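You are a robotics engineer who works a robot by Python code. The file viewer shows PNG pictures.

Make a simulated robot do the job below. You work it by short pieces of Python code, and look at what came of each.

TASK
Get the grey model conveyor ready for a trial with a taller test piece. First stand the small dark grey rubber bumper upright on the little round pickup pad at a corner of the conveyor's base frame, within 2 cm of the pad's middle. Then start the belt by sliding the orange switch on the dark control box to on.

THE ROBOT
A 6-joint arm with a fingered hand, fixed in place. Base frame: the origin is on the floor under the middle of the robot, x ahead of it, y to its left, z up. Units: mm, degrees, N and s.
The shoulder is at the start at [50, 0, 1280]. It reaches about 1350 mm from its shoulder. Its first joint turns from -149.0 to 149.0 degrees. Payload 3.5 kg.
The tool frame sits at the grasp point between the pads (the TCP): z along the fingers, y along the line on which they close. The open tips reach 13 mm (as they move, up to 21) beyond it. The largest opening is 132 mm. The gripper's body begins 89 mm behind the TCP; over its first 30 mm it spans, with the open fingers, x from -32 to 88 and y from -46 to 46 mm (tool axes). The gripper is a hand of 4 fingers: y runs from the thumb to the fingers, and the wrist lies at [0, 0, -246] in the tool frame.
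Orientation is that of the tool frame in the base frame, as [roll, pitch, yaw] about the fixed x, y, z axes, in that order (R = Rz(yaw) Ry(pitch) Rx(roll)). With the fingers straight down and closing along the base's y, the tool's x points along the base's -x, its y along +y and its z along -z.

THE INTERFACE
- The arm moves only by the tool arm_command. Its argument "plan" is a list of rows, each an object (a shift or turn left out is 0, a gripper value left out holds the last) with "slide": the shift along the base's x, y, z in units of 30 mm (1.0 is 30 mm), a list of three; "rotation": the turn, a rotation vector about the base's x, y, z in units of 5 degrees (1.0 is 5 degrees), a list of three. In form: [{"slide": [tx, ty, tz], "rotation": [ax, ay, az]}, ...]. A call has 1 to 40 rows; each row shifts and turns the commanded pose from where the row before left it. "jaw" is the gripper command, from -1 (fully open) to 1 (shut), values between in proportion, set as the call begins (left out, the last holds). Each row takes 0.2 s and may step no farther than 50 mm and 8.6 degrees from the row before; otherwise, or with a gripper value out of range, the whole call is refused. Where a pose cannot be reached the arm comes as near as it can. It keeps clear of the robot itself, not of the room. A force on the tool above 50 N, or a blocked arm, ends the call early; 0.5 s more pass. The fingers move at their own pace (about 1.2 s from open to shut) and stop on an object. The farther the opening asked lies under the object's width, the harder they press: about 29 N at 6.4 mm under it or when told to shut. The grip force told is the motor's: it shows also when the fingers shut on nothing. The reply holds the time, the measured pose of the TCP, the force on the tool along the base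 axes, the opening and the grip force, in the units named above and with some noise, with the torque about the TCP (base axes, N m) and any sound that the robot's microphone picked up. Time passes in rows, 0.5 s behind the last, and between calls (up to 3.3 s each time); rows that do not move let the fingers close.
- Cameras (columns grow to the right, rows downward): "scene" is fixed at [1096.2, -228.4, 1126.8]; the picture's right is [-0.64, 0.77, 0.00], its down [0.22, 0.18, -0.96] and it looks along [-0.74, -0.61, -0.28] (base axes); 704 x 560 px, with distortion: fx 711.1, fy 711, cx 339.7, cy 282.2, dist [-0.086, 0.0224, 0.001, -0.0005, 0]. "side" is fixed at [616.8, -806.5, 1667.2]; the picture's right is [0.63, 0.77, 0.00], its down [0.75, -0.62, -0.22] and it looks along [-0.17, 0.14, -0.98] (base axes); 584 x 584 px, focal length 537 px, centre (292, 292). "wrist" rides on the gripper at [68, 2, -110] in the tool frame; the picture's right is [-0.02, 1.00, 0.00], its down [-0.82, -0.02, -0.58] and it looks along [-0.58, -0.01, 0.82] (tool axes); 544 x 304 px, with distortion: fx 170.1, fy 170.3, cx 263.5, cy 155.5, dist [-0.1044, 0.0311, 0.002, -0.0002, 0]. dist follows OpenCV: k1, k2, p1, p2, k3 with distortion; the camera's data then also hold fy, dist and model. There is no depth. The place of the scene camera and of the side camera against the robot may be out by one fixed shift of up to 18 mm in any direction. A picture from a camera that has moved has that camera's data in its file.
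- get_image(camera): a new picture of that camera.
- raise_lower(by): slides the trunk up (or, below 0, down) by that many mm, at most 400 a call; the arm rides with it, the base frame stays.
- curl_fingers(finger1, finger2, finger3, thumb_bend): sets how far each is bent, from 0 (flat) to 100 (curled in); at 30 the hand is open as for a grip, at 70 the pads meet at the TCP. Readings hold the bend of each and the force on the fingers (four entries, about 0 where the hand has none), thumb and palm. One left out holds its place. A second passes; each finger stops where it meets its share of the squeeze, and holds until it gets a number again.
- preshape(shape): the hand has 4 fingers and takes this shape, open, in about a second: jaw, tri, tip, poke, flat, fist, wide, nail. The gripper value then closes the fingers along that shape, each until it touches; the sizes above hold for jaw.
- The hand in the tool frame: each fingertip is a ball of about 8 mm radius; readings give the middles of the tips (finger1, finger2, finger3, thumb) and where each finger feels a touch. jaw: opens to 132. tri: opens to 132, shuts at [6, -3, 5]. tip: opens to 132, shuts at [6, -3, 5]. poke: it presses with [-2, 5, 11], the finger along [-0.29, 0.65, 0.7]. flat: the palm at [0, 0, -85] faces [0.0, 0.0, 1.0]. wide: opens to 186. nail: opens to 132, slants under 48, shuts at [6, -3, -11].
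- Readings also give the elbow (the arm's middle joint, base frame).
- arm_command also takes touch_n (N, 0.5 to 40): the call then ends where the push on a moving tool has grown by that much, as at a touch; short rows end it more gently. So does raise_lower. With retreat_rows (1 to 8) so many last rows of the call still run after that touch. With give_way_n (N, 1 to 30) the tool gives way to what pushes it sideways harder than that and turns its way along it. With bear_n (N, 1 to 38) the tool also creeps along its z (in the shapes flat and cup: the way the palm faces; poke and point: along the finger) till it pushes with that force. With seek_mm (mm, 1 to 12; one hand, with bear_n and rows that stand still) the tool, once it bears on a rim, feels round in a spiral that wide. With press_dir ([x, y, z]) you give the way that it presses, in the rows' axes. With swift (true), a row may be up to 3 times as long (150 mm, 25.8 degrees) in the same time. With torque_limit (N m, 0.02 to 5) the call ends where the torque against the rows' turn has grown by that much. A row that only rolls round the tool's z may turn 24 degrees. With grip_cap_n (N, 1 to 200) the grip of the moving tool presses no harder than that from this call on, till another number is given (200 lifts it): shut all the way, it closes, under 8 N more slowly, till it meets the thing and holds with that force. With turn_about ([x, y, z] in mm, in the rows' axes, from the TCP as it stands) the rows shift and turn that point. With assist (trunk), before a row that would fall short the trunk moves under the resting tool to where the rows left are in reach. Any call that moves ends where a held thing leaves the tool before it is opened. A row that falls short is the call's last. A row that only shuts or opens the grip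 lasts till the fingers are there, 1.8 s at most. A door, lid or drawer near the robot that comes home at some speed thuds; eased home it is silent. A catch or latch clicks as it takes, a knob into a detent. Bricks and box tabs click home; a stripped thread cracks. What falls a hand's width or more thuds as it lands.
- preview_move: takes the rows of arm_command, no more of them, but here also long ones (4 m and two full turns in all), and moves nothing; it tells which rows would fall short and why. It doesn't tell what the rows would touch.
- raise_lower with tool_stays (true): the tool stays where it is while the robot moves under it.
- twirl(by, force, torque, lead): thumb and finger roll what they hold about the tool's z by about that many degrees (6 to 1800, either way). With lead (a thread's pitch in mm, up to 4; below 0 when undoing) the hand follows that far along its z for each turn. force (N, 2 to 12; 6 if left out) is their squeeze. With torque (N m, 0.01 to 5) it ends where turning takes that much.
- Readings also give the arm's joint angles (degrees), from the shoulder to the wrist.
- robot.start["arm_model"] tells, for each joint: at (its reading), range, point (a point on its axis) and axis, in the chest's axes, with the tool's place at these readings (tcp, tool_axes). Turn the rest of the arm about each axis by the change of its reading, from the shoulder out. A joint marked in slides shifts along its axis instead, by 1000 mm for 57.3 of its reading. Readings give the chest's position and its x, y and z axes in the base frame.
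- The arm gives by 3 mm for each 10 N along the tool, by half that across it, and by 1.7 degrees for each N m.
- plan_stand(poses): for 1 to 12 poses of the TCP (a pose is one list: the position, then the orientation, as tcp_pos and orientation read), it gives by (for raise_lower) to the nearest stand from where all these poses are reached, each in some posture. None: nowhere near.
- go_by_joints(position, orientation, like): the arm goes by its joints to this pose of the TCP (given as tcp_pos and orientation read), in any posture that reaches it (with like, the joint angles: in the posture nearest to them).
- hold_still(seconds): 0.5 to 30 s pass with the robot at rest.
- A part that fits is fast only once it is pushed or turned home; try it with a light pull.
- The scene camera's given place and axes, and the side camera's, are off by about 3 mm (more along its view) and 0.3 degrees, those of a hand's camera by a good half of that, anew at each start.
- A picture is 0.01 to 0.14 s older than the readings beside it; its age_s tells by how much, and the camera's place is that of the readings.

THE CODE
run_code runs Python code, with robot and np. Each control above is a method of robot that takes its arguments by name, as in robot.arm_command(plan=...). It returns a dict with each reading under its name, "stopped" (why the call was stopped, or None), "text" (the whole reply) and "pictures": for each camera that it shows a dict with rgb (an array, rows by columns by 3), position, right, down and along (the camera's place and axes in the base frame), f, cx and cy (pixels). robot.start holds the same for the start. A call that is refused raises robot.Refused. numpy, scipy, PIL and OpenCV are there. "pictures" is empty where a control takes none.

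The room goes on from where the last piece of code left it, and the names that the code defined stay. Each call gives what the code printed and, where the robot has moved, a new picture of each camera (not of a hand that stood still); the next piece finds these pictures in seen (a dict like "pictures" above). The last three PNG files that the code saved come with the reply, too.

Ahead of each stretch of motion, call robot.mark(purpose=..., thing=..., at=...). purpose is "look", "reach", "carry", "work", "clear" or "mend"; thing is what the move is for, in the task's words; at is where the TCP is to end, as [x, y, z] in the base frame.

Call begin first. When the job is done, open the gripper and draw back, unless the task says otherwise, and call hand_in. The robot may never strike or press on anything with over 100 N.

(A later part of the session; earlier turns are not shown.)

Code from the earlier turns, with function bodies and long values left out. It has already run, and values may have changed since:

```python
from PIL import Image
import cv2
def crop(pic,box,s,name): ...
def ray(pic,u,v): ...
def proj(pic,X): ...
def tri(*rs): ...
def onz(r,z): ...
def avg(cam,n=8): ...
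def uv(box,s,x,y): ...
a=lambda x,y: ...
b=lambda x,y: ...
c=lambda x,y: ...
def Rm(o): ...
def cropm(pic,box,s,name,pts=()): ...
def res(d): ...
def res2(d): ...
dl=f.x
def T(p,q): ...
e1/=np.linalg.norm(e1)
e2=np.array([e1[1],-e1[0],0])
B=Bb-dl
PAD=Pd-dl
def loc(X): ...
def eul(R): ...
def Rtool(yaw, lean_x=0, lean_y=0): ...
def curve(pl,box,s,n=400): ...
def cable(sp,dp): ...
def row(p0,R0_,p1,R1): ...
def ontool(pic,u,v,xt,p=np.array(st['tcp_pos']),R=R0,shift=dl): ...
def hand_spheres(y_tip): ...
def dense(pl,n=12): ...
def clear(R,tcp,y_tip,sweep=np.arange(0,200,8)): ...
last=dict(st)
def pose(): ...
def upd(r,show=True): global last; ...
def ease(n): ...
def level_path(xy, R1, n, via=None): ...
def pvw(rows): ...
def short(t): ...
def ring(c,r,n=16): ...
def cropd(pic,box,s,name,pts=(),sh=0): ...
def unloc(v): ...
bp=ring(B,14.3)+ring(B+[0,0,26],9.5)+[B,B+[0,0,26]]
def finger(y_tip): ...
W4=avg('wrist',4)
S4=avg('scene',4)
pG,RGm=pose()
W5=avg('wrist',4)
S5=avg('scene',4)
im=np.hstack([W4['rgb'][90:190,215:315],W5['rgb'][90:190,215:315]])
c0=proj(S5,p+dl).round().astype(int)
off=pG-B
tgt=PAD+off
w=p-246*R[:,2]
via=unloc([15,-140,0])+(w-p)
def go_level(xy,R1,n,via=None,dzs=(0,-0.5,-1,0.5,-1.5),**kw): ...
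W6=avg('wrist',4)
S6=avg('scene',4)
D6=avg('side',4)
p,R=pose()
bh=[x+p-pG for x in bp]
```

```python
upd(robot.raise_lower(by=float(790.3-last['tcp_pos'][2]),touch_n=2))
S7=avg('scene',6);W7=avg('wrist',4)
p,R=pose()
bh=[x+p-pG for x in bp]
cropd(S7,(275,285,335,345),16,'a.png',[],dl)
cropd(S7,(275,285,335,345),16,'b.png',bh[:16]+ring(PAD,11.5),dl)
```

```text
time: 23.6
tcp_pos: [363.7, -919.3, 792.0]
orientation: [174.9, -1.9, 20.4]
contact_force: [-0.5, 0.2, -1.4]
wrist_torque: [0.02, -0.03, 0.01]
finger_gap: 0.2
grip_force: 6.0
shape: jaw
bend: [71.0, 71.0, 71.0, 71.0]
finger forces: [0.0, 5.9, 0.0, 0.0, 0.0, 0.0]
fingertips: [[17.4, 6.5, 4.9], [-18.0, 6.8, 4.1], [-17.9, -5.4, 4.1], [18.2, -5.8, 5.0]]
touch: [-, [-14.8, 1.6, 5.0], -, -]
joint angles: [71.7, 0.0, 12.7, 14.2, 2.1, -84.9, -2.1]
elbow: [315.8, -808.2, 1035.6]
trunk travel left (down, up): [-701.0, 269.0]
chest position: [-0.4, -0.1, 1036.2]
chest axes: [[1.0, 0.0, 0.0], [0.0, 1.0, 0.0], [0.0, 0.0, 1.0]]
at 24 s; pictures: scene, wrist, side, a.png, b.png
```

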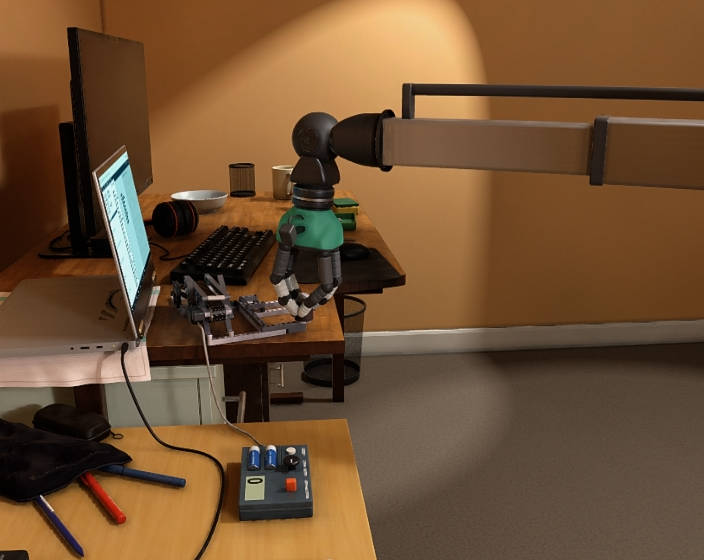

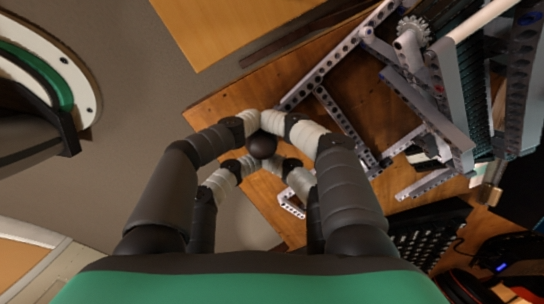

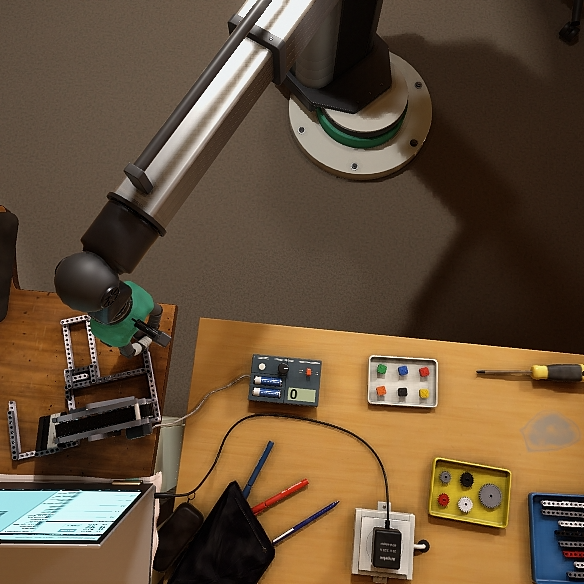

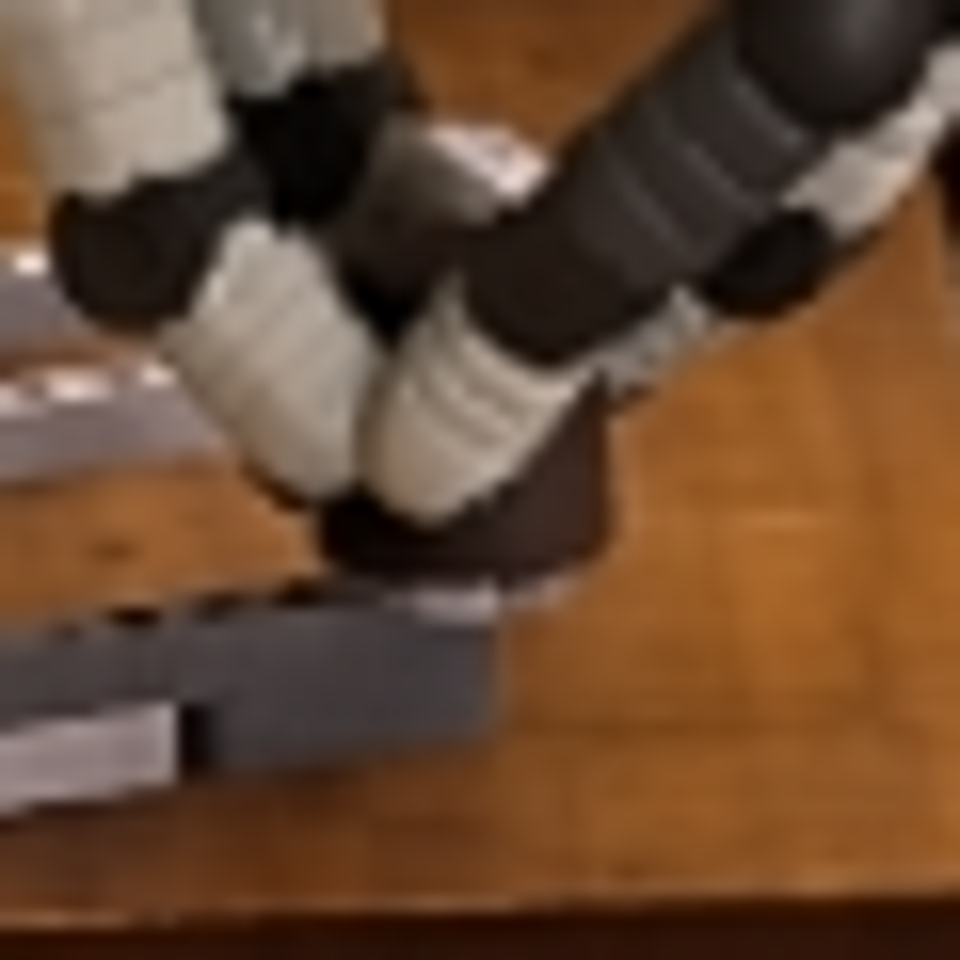

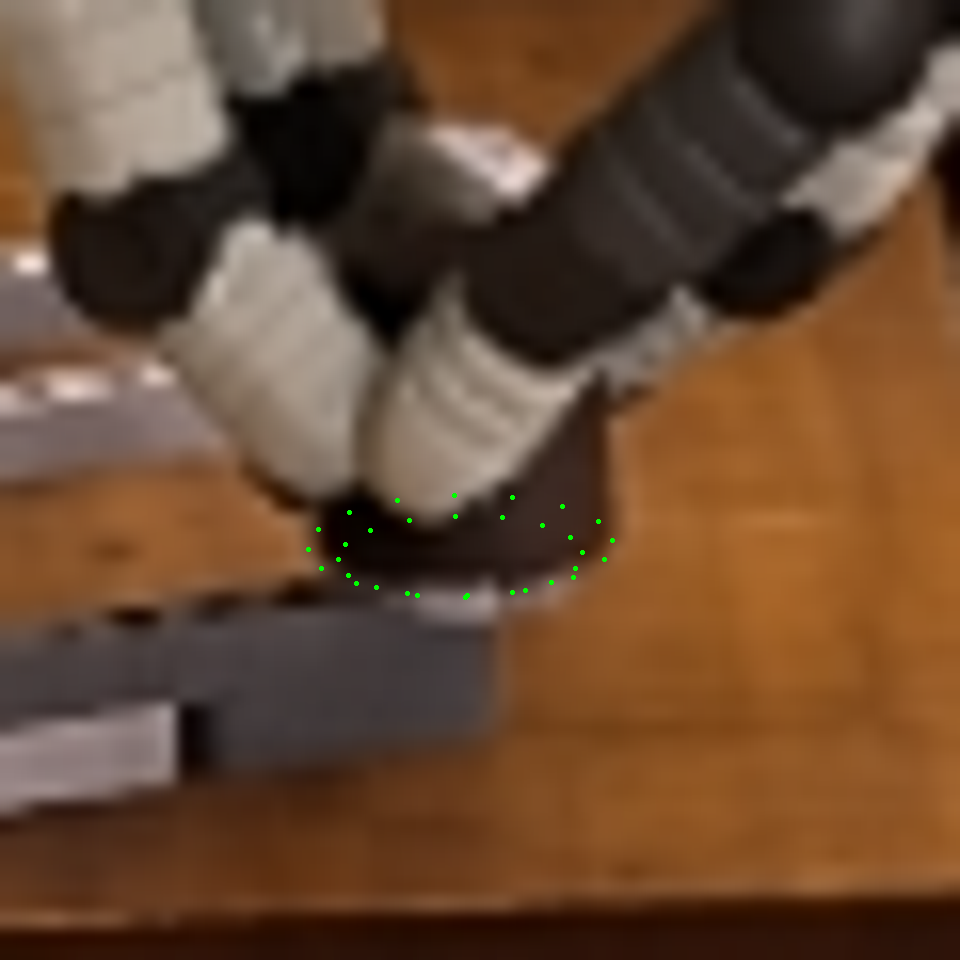

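```python
upd(robot.raise_lower(by=-4,touch_n=1.5))
print(last['stopped'])
S8=avg('scene',6)
cropd(S8,(275,285,335,345),16,'a.png',[],dl)
```

```text
time: 24.5
tcp_pos: [361.8, -919.7, 789.6]
orientation: [174.9, -1.9, 20.4]
contact_force: [-0.3, -1.2, 1.5]
wrist_torque: [-0.01, 0.0, 0.02]
finger_gap: 0.2
grip_force: 6.1
shape: jaw
bend: [71.0, 71.0, 71.0, 71.0]
finger forces: [6.7, 6.5, 0.1, 0.1, 0.1, 0.0]
fingertips: [[17.4, 6.5, 4.9], [-18.0, 6.8, 4.1], [-17.9, -5.4, 4.1], [18.9, -5.7, 4.1]]
touch: [[16.5, 2.8, 4.5], [-14.7, 3.1, 5.7], -, -]
joint angles: [71.7, 0.0, 12.7, 14.2, 2.1, -84.9, -2.1]
elbow: [316.8, -809.1, 1033.6]
trunk travel left (down, up): [-700.0, 270.0]
chest position: [0.5, 0.7, 1034.2]
chest axes: [[1.0, 0.0, 0.0001], [0.0, 1.0, -0.0002], [-0.0001, 0.0002, 1.0]]
stopped: the force on the tool changed by as much as was asked; the commanded pose is now the measured one
the force on the tool changed by as much as was asked; the commanded pose is now the measured one
at 25 s; pictures: scene, wrist, side, a.png
```

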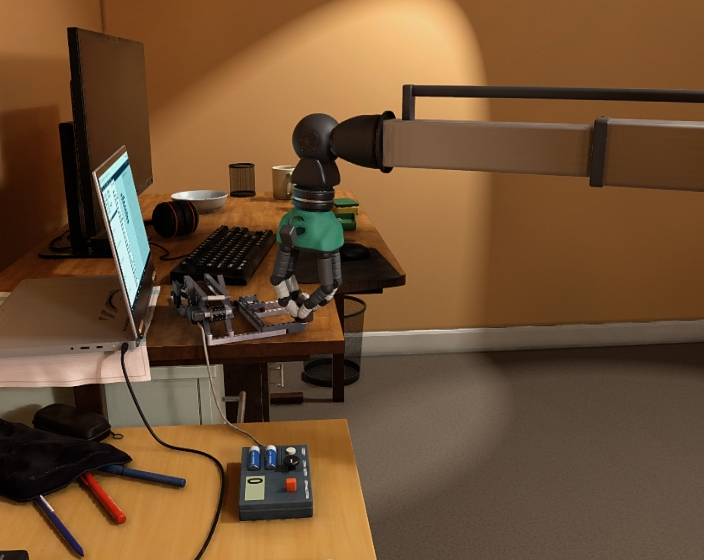

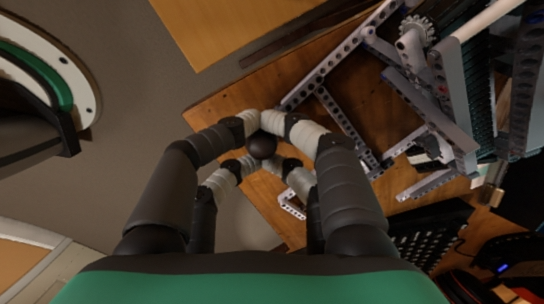

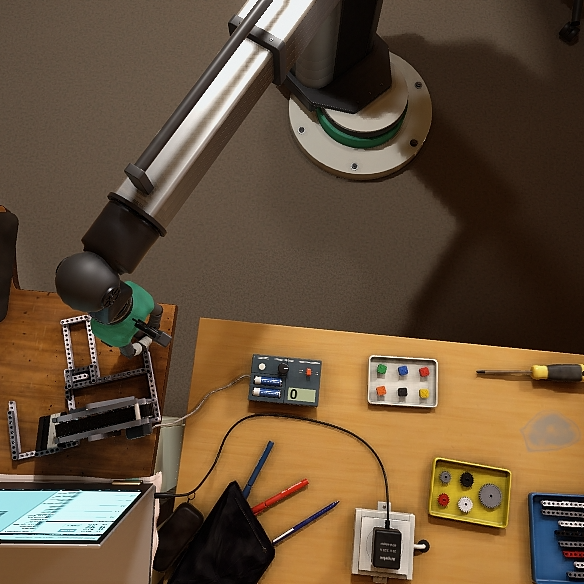

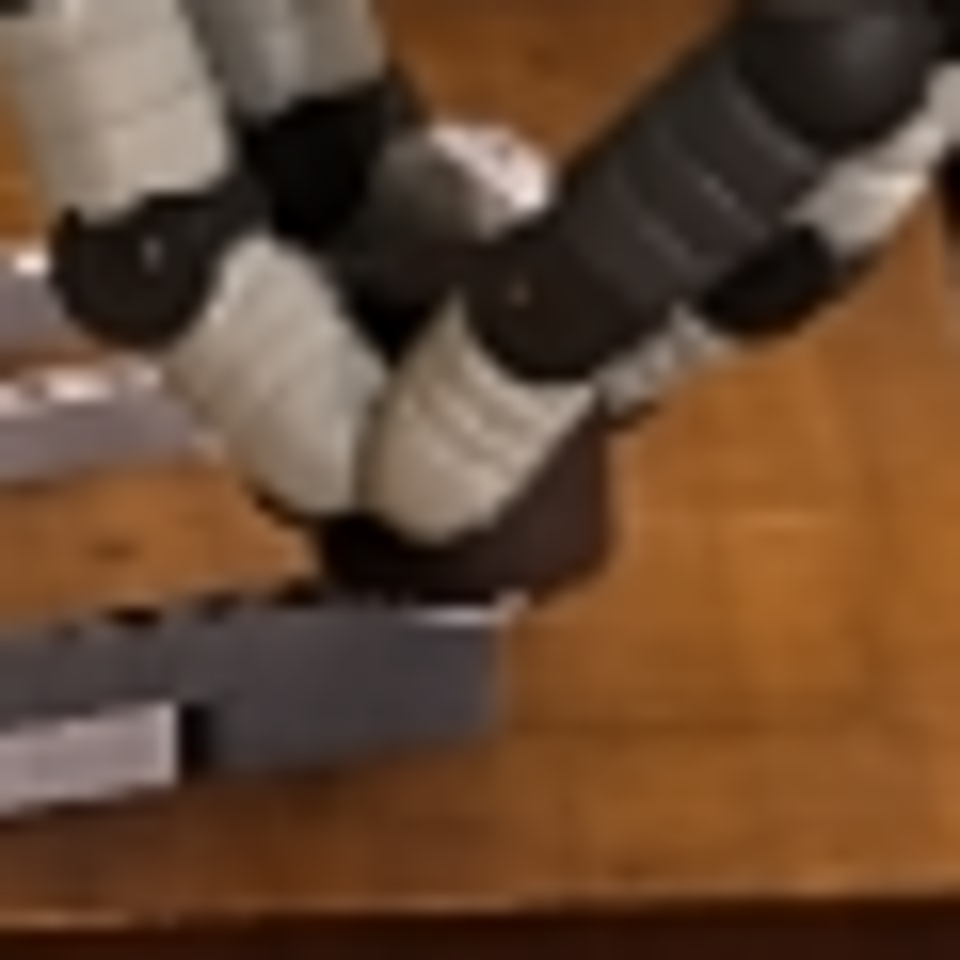

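```python
p,R=pose()
robot.mark(purpose='clear',thing='small dark grey rubber bumper',at=[float(p[0]),float(p[1]),float(p[2]+45)])
upd(robot.arm_command(plan=[{}],jaw=1-2*36/132))
if last['finger_gap']>28:
    upd(robot.raise_lower(by=45))
S9=avg('scene',6);W9=avg('wrist',4)
bpad=[x-B+PAD for x in bp]
cropd(S9,(275,275,335,345),14,'a.png',bpad,dl)
cropd(W9,(200,60,330,190),8,'b.png',bpad)
```

```text
time: 25.6
tcp_pos: [361.8, -919.7, 789.4]
orientation: [174.9, -1.9, 20.4]
contact_force: [0.3, 0.0, 0.3]
mean force: [0.08, -0.13, 0.52]
wrist_torque: [-0.02, -0.01, 0.03]
finger_gap: 37.7
grip_force: 0.0
shape: jaw
bend: [59.0, 59.0, 59.0, 59.0]
finger forces: [0.0, 0.0, 0.0, 0.0, 0.0, 0.0]
fingertips: [[17.8, 25.9, 5.6], [-18.6, 26.6, 5.1], [-18.4, -26.1, 4.4], [17.7, -25.8, 4.7]]
joint angles: [71.7, 0.0, 12.7, 14.2, 2.1, -84.9, -2.1]
elbow: [316.8, -809.1, 1033.6]
joints allow a turn about the tool's z of: [170.0, -170.0]
trunk travel left (down, up): [-700.0, 270.0]
chest position: [0.6, 0.5, 1034.2]
chest axes: [[1.0, 0.0, 0.0], [0.0, 1.0, 0.0], [0.0, 0.0, 1.0]]
time: 26.5
tcp_pos: [363.1, -919.8, 834.8]
orientation: [174.9, -1.9, 20.4]
contact_force: [-0.3, -0.2, -0.1]
wrist_torque: [0.01, 0.0, 0.01]
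finger_gap: 37.3
grip_force: 0.0
shape: jaw
bend: [59.0, 59.0, 59.0, 59.0]
finger forces: [0.0, 0.1, 0.1, 0.0, 0.0, 0.0]
fingertips: [[17.8, 25.9, 5.6], [-18.6, 26.6, 5.1], [-18.4, -26.1, 4.4], [17.7, -25.8, 4.7]]
joint angles: [71.7, 0.0, 12.7, 14.2, 2.1, -84.9, -2.1]
elbow: [313.8, -806.3, 1080.9]
trunk travel left (down, up): [-745.0, 225.0]
chest position: [-0.8, 0.6, 1080.1]
chest axes: [[1.0, 0.0, 0.0], [0.0, 1.0, -0.0001], [0.0, 0.0001, 1.0]]
at 27 s; pictures: scene, wrist, side, a.png, b.png
```

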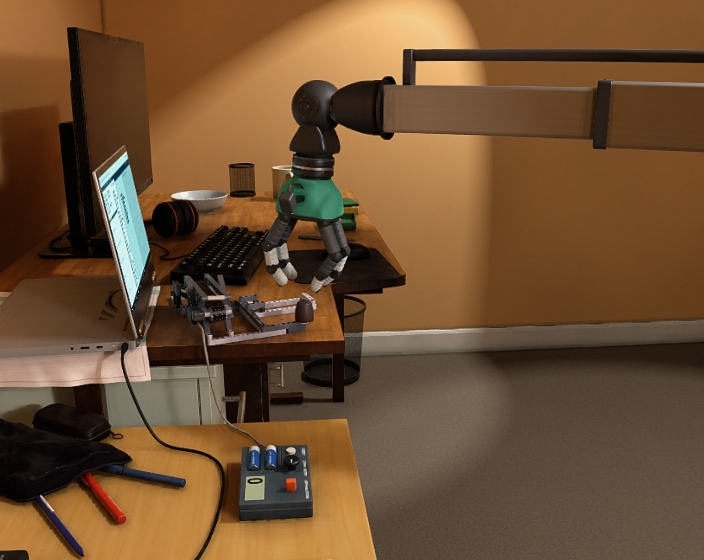

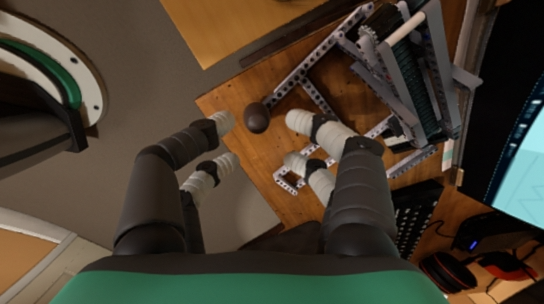

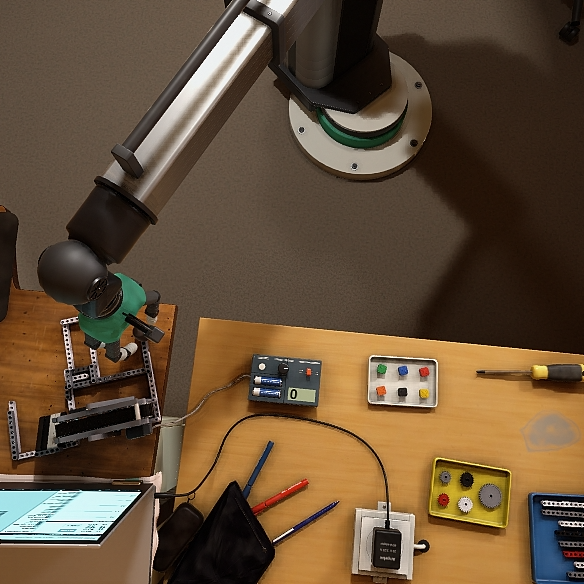

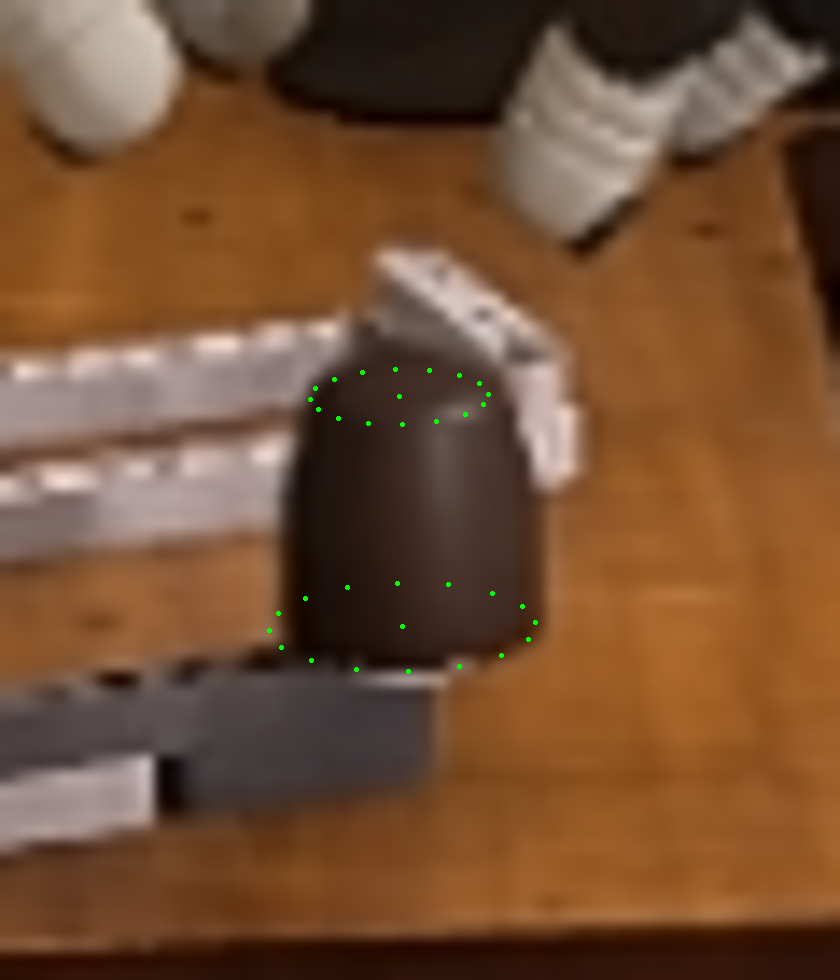

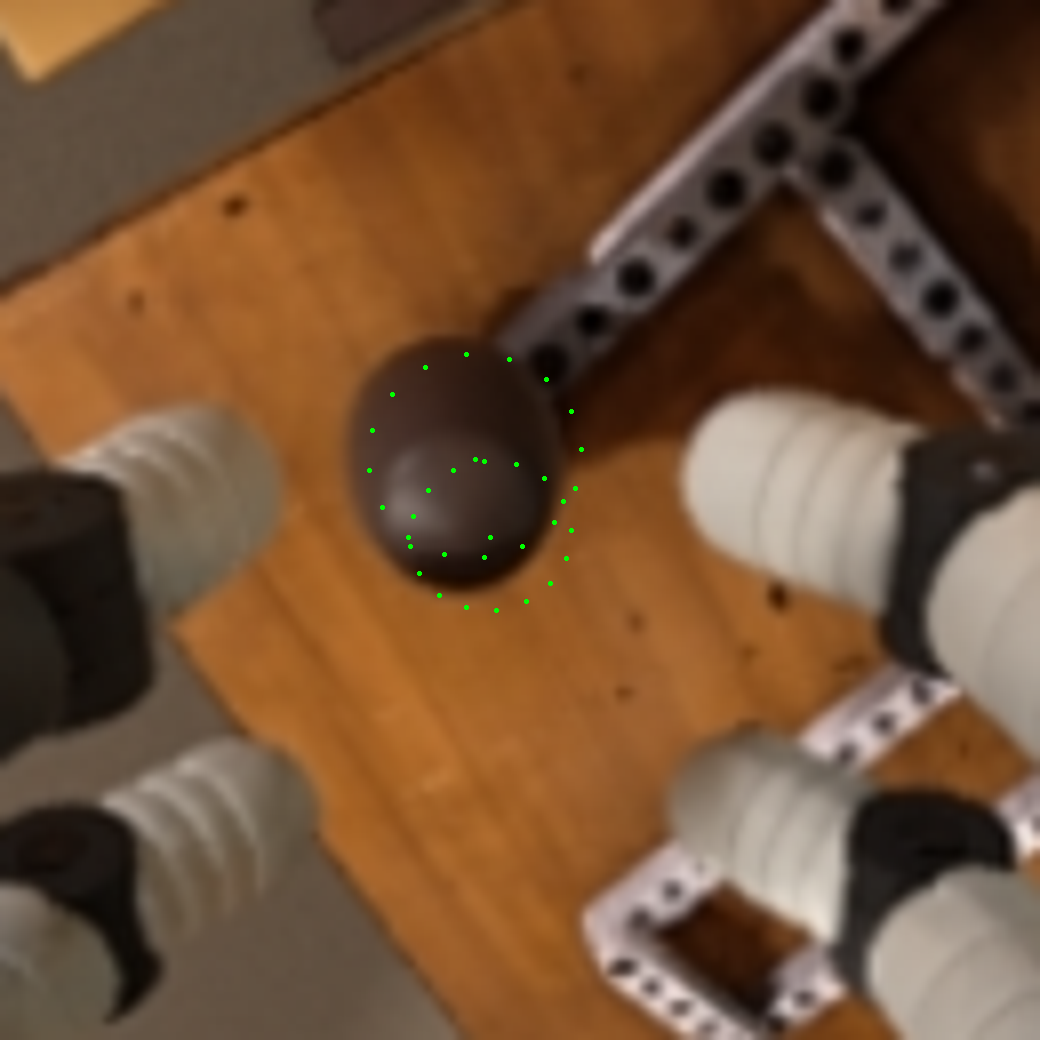

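```python
SW=np.array([578,-735.8,674.4])-dl
RS=Rtool(44.7,0,4)
hov=SW-62*e1
robot.mark(purpose='reach',thing='orange switch on the dark control box',at=[float(SW[0]),float(SW[1]),677.])
go_level(hov,RS,11,jaw=0.98)
W10=avg('wrist',4)
p,R=pose();print(loc(p),loc(hov))
if np.linalg.norm((p-hov)[:2])<5:
    upd(robot.raise_lower(by=float(697-last['tcp_pos'][2])))
W11=avg('wrist',10);S11=avg('scene',4)
crop(W11,(190,0,330,120),8,'a.png')
crop(S11,(225,390,335,530),7,'b.png')
```

```text
dz 0 max step 27.3
time: 29.2
tcp_pos: [541.6, -783.2, 833.4]
orientation: [175.8, -0.2, 44.5]
contact_force: [0.5, 0.1, -1.5]
wrist_torque: [-0.01, 0.02, 0.0]
finger_gap: 0.2
grip_force: 7.8
shape: jaw
bend: [70.0, 71.0, 71.0, 70.0]
finger forces: [0.1, 0.0, 0.0, 0.1, 0.0, 0.1]
fingertips: [[18.4, 7.0, 4.7], [-18.0, 6.5, 3.6], [-17.9, -5.6, 3.7], [18.4, -4.1, 5.3]]
joint angles: [58.2, 0.0, 11.6, 12.9, 1.1, -85.9, -12.7]
elbow: [476.4, -687.3, 1081.7]
joints allow a turn about the tool's z of: [180.0, -160.0]
trunk travel left (down, up): [-745.0, 225.0]
chest position: [-0.4, -1.6, 1079.2]
chest axes: [[1.0, 0.0, 0.0], [0.0, 1.0, 0.0], [0.0, 0.0, 1.0]]
[ 117.6 -152.6  833.4] [ 118.3 -152.7  675.1]
time: 31.0
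tcp_pos: [540.5, -783.8, 696.4]
orientation: [175.8, -0.2, 44.5]
contact_force: [1.0, 0.1, 0.3]
wrist_torque: [-0.03, 0.03, 0.03]
finger_gap: 0.2
grip_force: 7.6
shape: jaw
bend: [70.0, 71.0, 71.0, 70.0]
finger forces: [0.1, 0.1, 0.1, 0.1, 0.0, 0.0]
fingertips: [[18.4, 7.0, 4.7], [-18.0, 6.5, 3.6], [-17.9, -5.6, 3.7], [18.4, -4.1, 5.3]]
joint angles: [58.2, 0.0, 11.6, 12.9, 1.1, -85.9, -12.6]
elbow: [475.3, -683.2, 943.9]
trunk travel left (down, up): [-608.0, 362.0]
chest position: [0.8, -0.4, 942.0]
chest axes: [[1.0, 0.0, 0.0], [0.0, 1.0, 0.0001], [0.0, -0.0001, 1.0]]
at 31 s; pictures: scene, wrist, side, a.png, b.png
```

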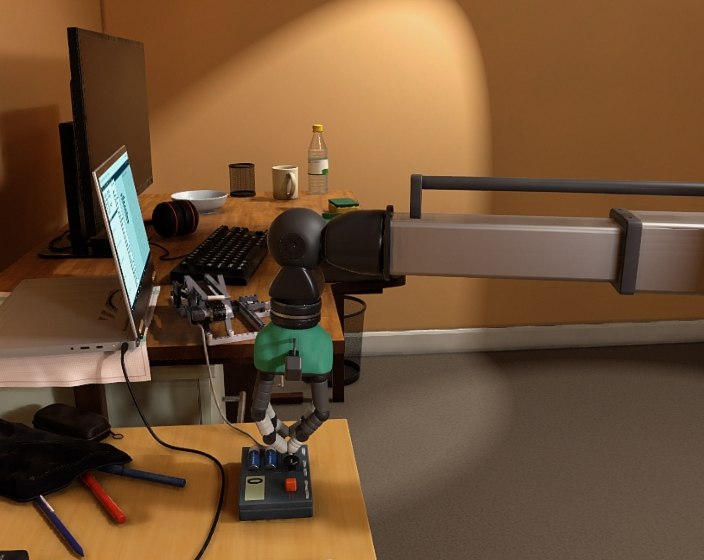

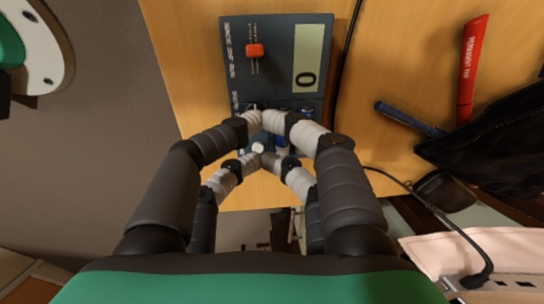

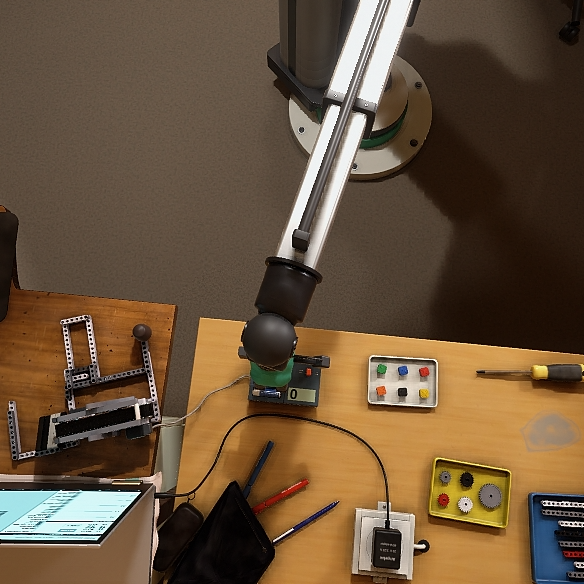

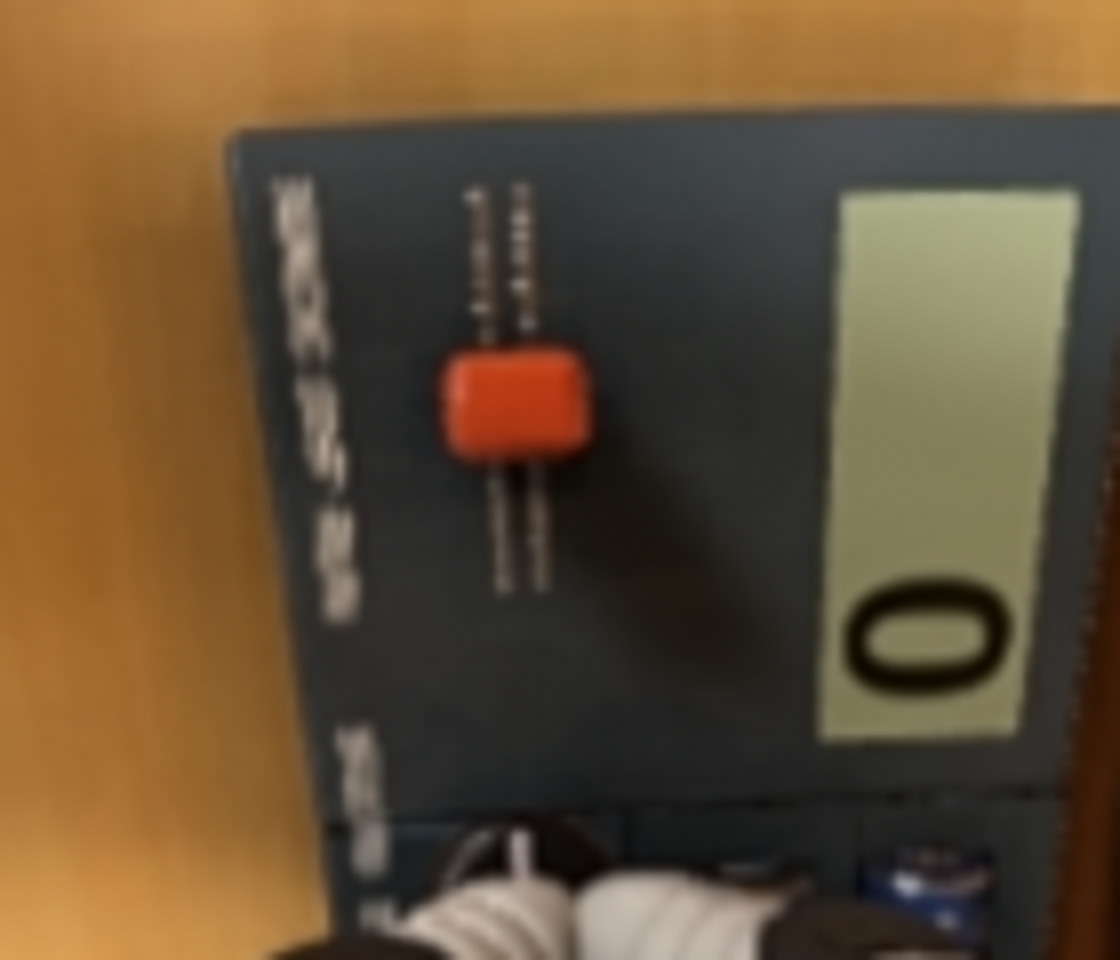

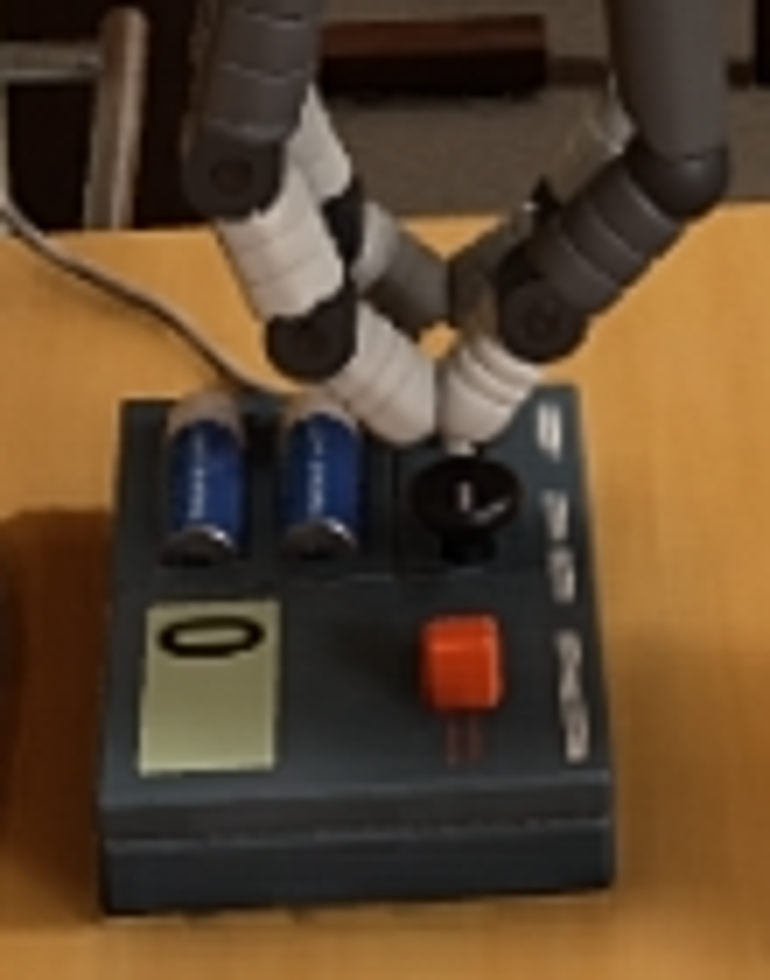

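```python
ps=[robot.get_image(camera='wrist') for i in range(30)]
ims=[(q['pictures']['wrist'] if 'pictures' in q else q)['rgb'].astype(np.float32) for q in ps]
M=np.mean(ims,0)
def rect(pic,img,z,c,r1,r2,s):
    # viewed from the robot's side: right = -e1, up = +e2
    us=np.arange(-r1,r1,1/s);vs=np.arange(r2[1],r2[0],-1/s)
    X=c[None,None,:]-us[None,:,None]*e1+vs[:,None,None]*e2;X[...,2]=z
    Xc=(X.reshape(-1,3)-pic['position'])@np.array([pic['right'],pic['down'],pic['along']]).T
    K=np.array([[pic['f'],0,pic['cx']],[0,pic.get('fy',pic['f']),pic['cy']],[0,0,1.]])
    q=cv2.projectPoints(Xc,np.zeros(3),np.zeros(3),K,np.array(pic.get('dist',np.zeros(5)),float))[0].reshape(len(vs),len(us),2).astype(np.float32)
    return cv2.remap(img,q[...,0],q[...,1],cv2.INTER_LANCZOS4)
g=M.mean(2)
def rl(g,sig,n):
    e=g.copy()
    for i in range(n):
        e*=cv2.GaussianBlur(g/(cv2.GaussianBlur(e,(0,0),sig)+1e-6),(0,0),sig)
    return e
A=rect(W11,g,661.5,SW,30,(-28,10),20);A2=rect(W11,rl(g,0.7,25),661.5,SW,30,(-28,-10),20)
Image.fromarray(np.clip((np.vstack([A,A2])-40)*2,0,255).astype(np.uint8)).save('a.png')
A=rect(W11,g,661.5,SW,55,(-28,-10),6);A2=rect(W11,rl(g,0.7,25),661.5,SW,55,(-28,-10),6)
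Image.fromarray(np.clip((np.vstack([A,A2])-40)*2,0,255).astype(np.uint8)).save('b.png')
```

```text
at 31 s; pictures: a.png, b.png
```

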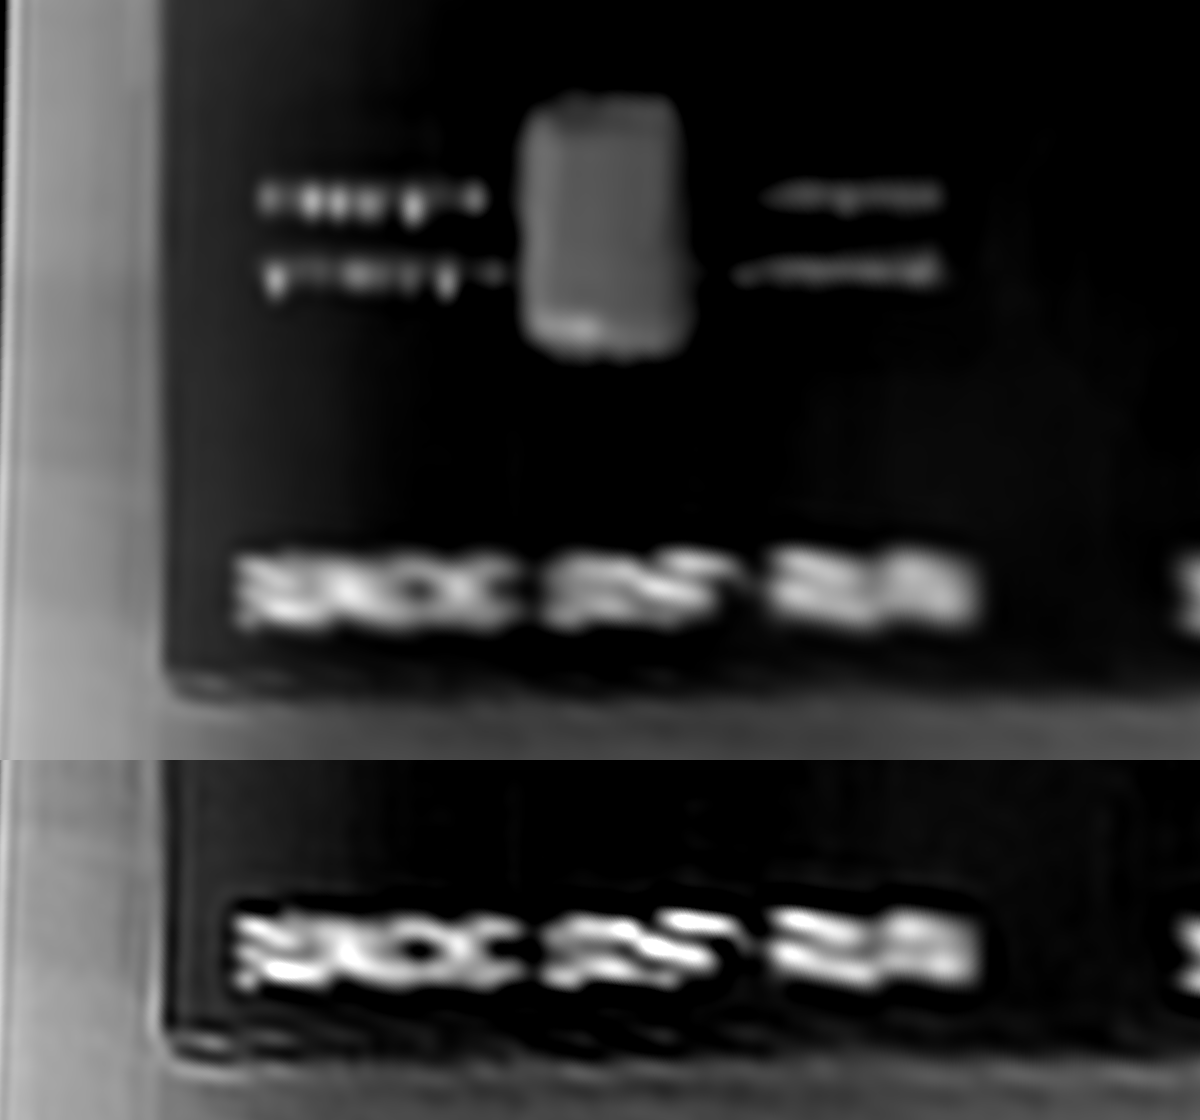

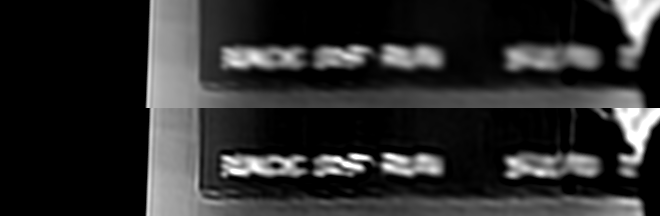

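```python
import glob
from PIL import ImageFont,ImageDraw
fonts=glob.glob('/usr/share/fonts/**/*.ttf',recursive=True)+glob.glob('/usr/**/DejaVuSans*.ttf',recursive=True)
print(fonts[:20])
A=rect(W11,g,661.5,SW,30,(-28,10),20)
np.save('lab.npy',A)
def render(word,font,stroke):
    im=Image.new('L',(900,200));ImageDraw.Draw(im).text((20,20),word,font=font,fill=255,stroke_width=stroke)
    return np.array(im.crop(im.getbbox()),np.float32)/255
fl=[f for f in fonts if 'DejaVuSans-Bold.' in f or 'LiberationSans-Bold.' in f]
FT=[(ImageFont.truetype(f,100),0) for f in fl[:2]] or [(ImageFont.load_default(100),3)]
words=['BACK','LOCK','TEST','STOP','AUTO','REV','OFF','RUN','ON','FWD','GO','JOG','BELT','START','SLOW','FAST','PWR','ON <','ON/','BWD']
for name,(x0,x1) in {'left':(236,524),'mid':(542,745),'right':(768,978)}.items():
    patch=A[535:645,x0-10:x1+10];res_=[]
    for w_ in words:
        best=-1
        for font,stv in FT:
            t0=render(w_,font,stv)
            for dw in(-12,-6,0,6):
                for h in(66,74,80):
                    t=cv2.resize(t0,(x1-x0+dw,h),interpolation=cv2.INTER_AREA)
                    big=np.zeros((150,x1-x0+70),np.float32);big[75-h//2:75-h//2+h,35:35+t.shape[1]]=t
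                    for sx,sy in((14,8),(22,8),(30,10)):
                        bb=cv2.GaussianBlur(big,(0,0),sigmaX=sx,sigmaY=sy)
                        best=max(best,cv2.matchTemplate(bb,patch.astype(np.float32),cv2.TM_CCOEFF_NORMED).max())
        res_.append((round(float(best),3),w_,round(t0.shape[1]/t0.shape[0],2)))
    print(name,round((x1-x0)/74,2),sorted(res_,reverse=True)[:7])
```

```text
[]
left 3.89 [(0.958, 'BACK', 3.25), (0.926, 'REV', 2.38), (0.925, 'BWD', 2.91), (0.924, 'GO', 1.8), (0.898, 'LOCK', 3.32), (0.896, 'AUTO', 3.38), (0.895, 'OFF', 2.37)]
mid 2.74 [(0.945, 'START', 3.9), (0.939, 'OFF', 2.37), (0.921, 'TEST', 3.06), (0.919, 'FAST', 2.99), (0.919, 'BWD', 2.91), (0.916, 'STOP', 3.22), (0.914, 'ON/', 2.17)]
right 2.84 [(0.968, 'RUN', 2.47), (0.935, 'PWR', 2.79), (0.93, 'REV', 2.38), (0.929, 'SLOW', 3.63), (0.929, 'BACK', 3.25), (0.926, 'BWD', 2.91), (0.917, 'AUTO', 3.38)]
at 31 s; pictures: none, as the robot has not moved
```

```python
p,R=pose()
tp=[p+R@np.array(t) for t in last['fingertips']]
def boxpts(c,h1,h2,z): return [np.r_[(c+s1*h1*e1+s2*h2*e2)[:2],z] for s1 in(-1,1) for s2 in(-1,1)]
sw=boxpts(SW,4.2,6.3,675)+boxpts(SW,4.2,6.3,661.5)
cropd(S11,(255,415,325,505),12,'a.png',tp+sw,dl)
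cropd(W11,(215,10,295,180),7,'b.png',tp+sw)
# wrist-to-wrist check of the box top height from two heights (LCD corner, switch top)
crop(W10,(215,10,315,110),9,'c.png')
```

```text
at 31 s; pictures: a.png, b.png, c.png
```

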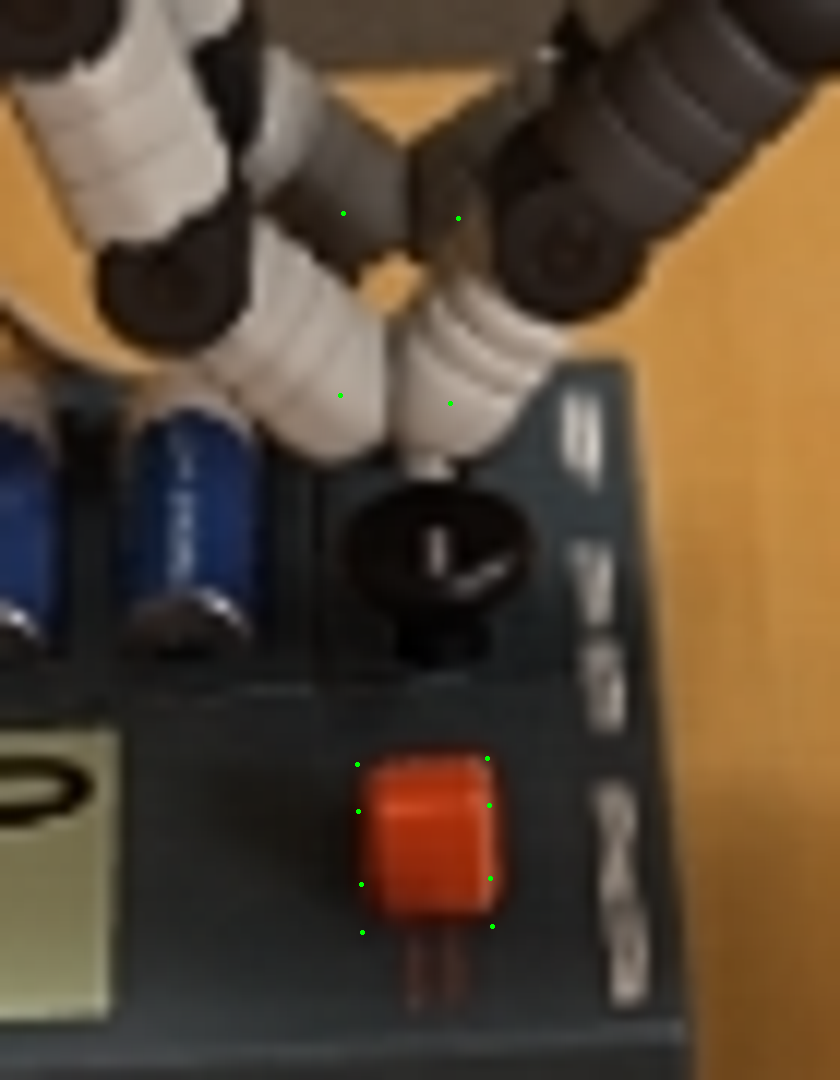

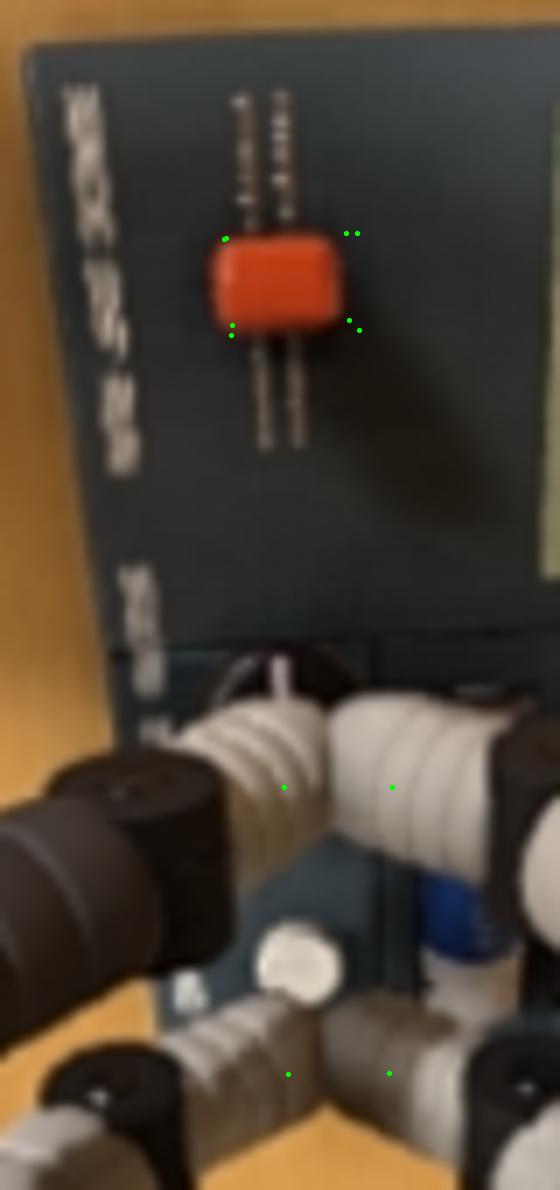

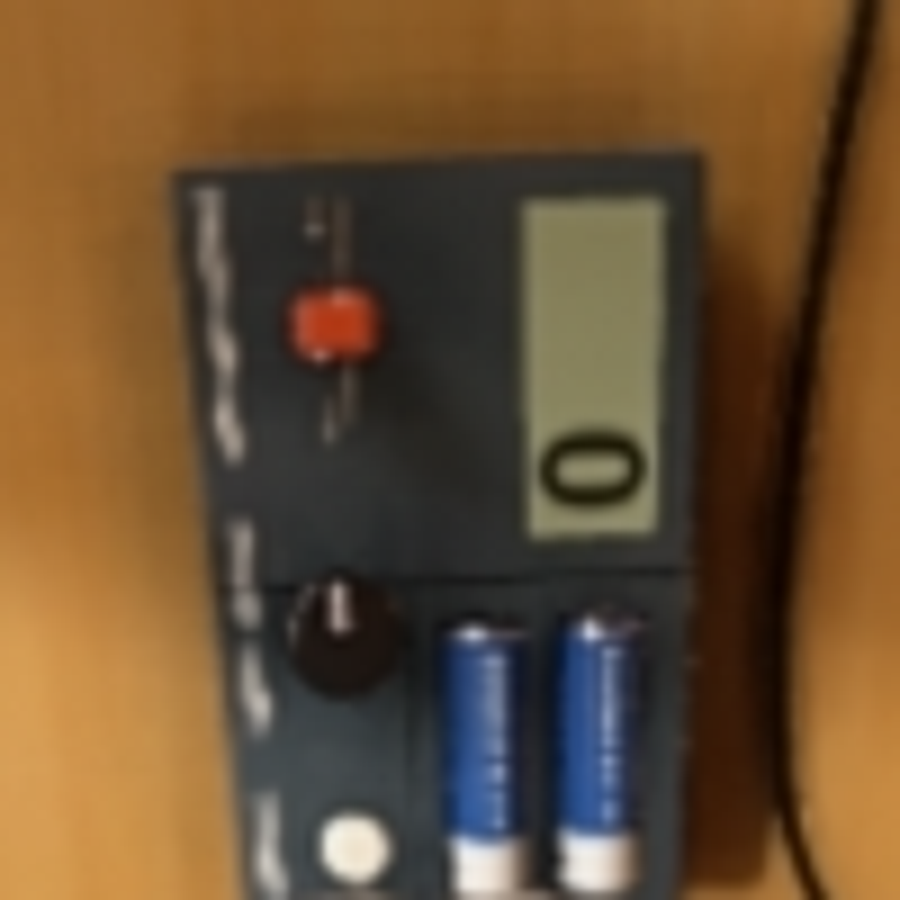

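```python
pre=SW+36*e1-1.5*e2
robot.mark(purpose='reach',thing='orange switch on the dark control box',at=[float(pre[0]),float(pre[1]),674.5])
p,R=pose()
go_level(pre,R,6)
p,R=pose();print(loc(p),loc(pre))
if np.linalg.norm((p-pre)[:2])<3:
    upd(robot.raise_lower(by=float(674.5-last['tcp_pos'][2]),touch_n=3))
p,R=pose();print(loc(p))
W12=avg('wrist',4);S12=avg('scene',4);D12=avg('side',4)
tp=[p+R@np.array(t) for t in last['fingertips']]
cropd(S12,(235,440,345,545),9,'a.png',tp+sw,dl)
cropd(W12,(205,100,325,220),8,'b.png',tp+sw)
```

```text
dz 0 max step 21.4
time: 32.6
tcp_pos: [609.7, -711.5, 696.7]
orientation: [175.8, -0.2, 44.5]
contact_force: [0.6, 0.3, -0.2]
wrist_torque: [-0.01, -0.02, 0.02]
finger_gap: 0.2
grip_force: 8.2
shape: jaw
bend: [70.0, 71.0, 71.0, 70.0]
finger forces: [0.0, 0.0, 0.1, 0.1, 0.0, 0.0]
fingertips: [[18.4, 7.0, 4.7], [-18.0, 6.5, 3.6], [-17.9, -5.6, 3.7], [18.4, -4.1, 5.3]]
joint angles: [52.0, 0.0, 11.1, 12.4, 0.6, -85.8, -6.5]
elbow: [537.9, -619.4, 940.7]
joints allow a turn about the tool's z of: [170.0, -160.0]
trunk travel left (down, up): [-608.0, 362.0]
chest position: [0.0, -0.5, 942.3]
chest axes: [[1.0, 0.0, 0.0], [0.0, 1.0, 0.0], [0.0, 0.0, 1.0]]
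[ 216.5 -155.7  696.7] [ 216.3 -154.2  675.1]
time: 34.7
tcp_pos: [609.5, -712.0, 674.8]
orientation: [175.8, -0.2, 44.5]
contact_force: [-0.9, 0.6, -0.4]
wrist_torque: [-0.01, -0.01, -0.01]
finger_gap: 0.2
grip_force: 8.4
shape: jaw
bend: [70.0, 71.0, 71.0, 70.0]
finger forces: [0.0, 0.1, 0.0, 0.0, 0.0, 0.0]
fingertips: [[18.4, 7.0, 4.7], [-18.0, 6.5, 3.6], [-17.9, -5.6, 3.7], [18.4, -4.1, 5.3]]
joint angles: [52.0, 0.0, 11.0, 12.4, 0.7, -85.8, -6.5]
elbow: [533.7, -618.3, 922.1]
trunk travel left (down, up): [-586.0, 384.0]
chest position: [0.1, -0.3, 921.3]
chest axes: [[1.0, 0.0, 0.0], [0.0, 1.0, 0.0], [0.0, 0.0, 1.0]]
[ 216.  -155.5  674.8]
at 35 s; pictures: scene, wrist, side, a.png, b.png
```

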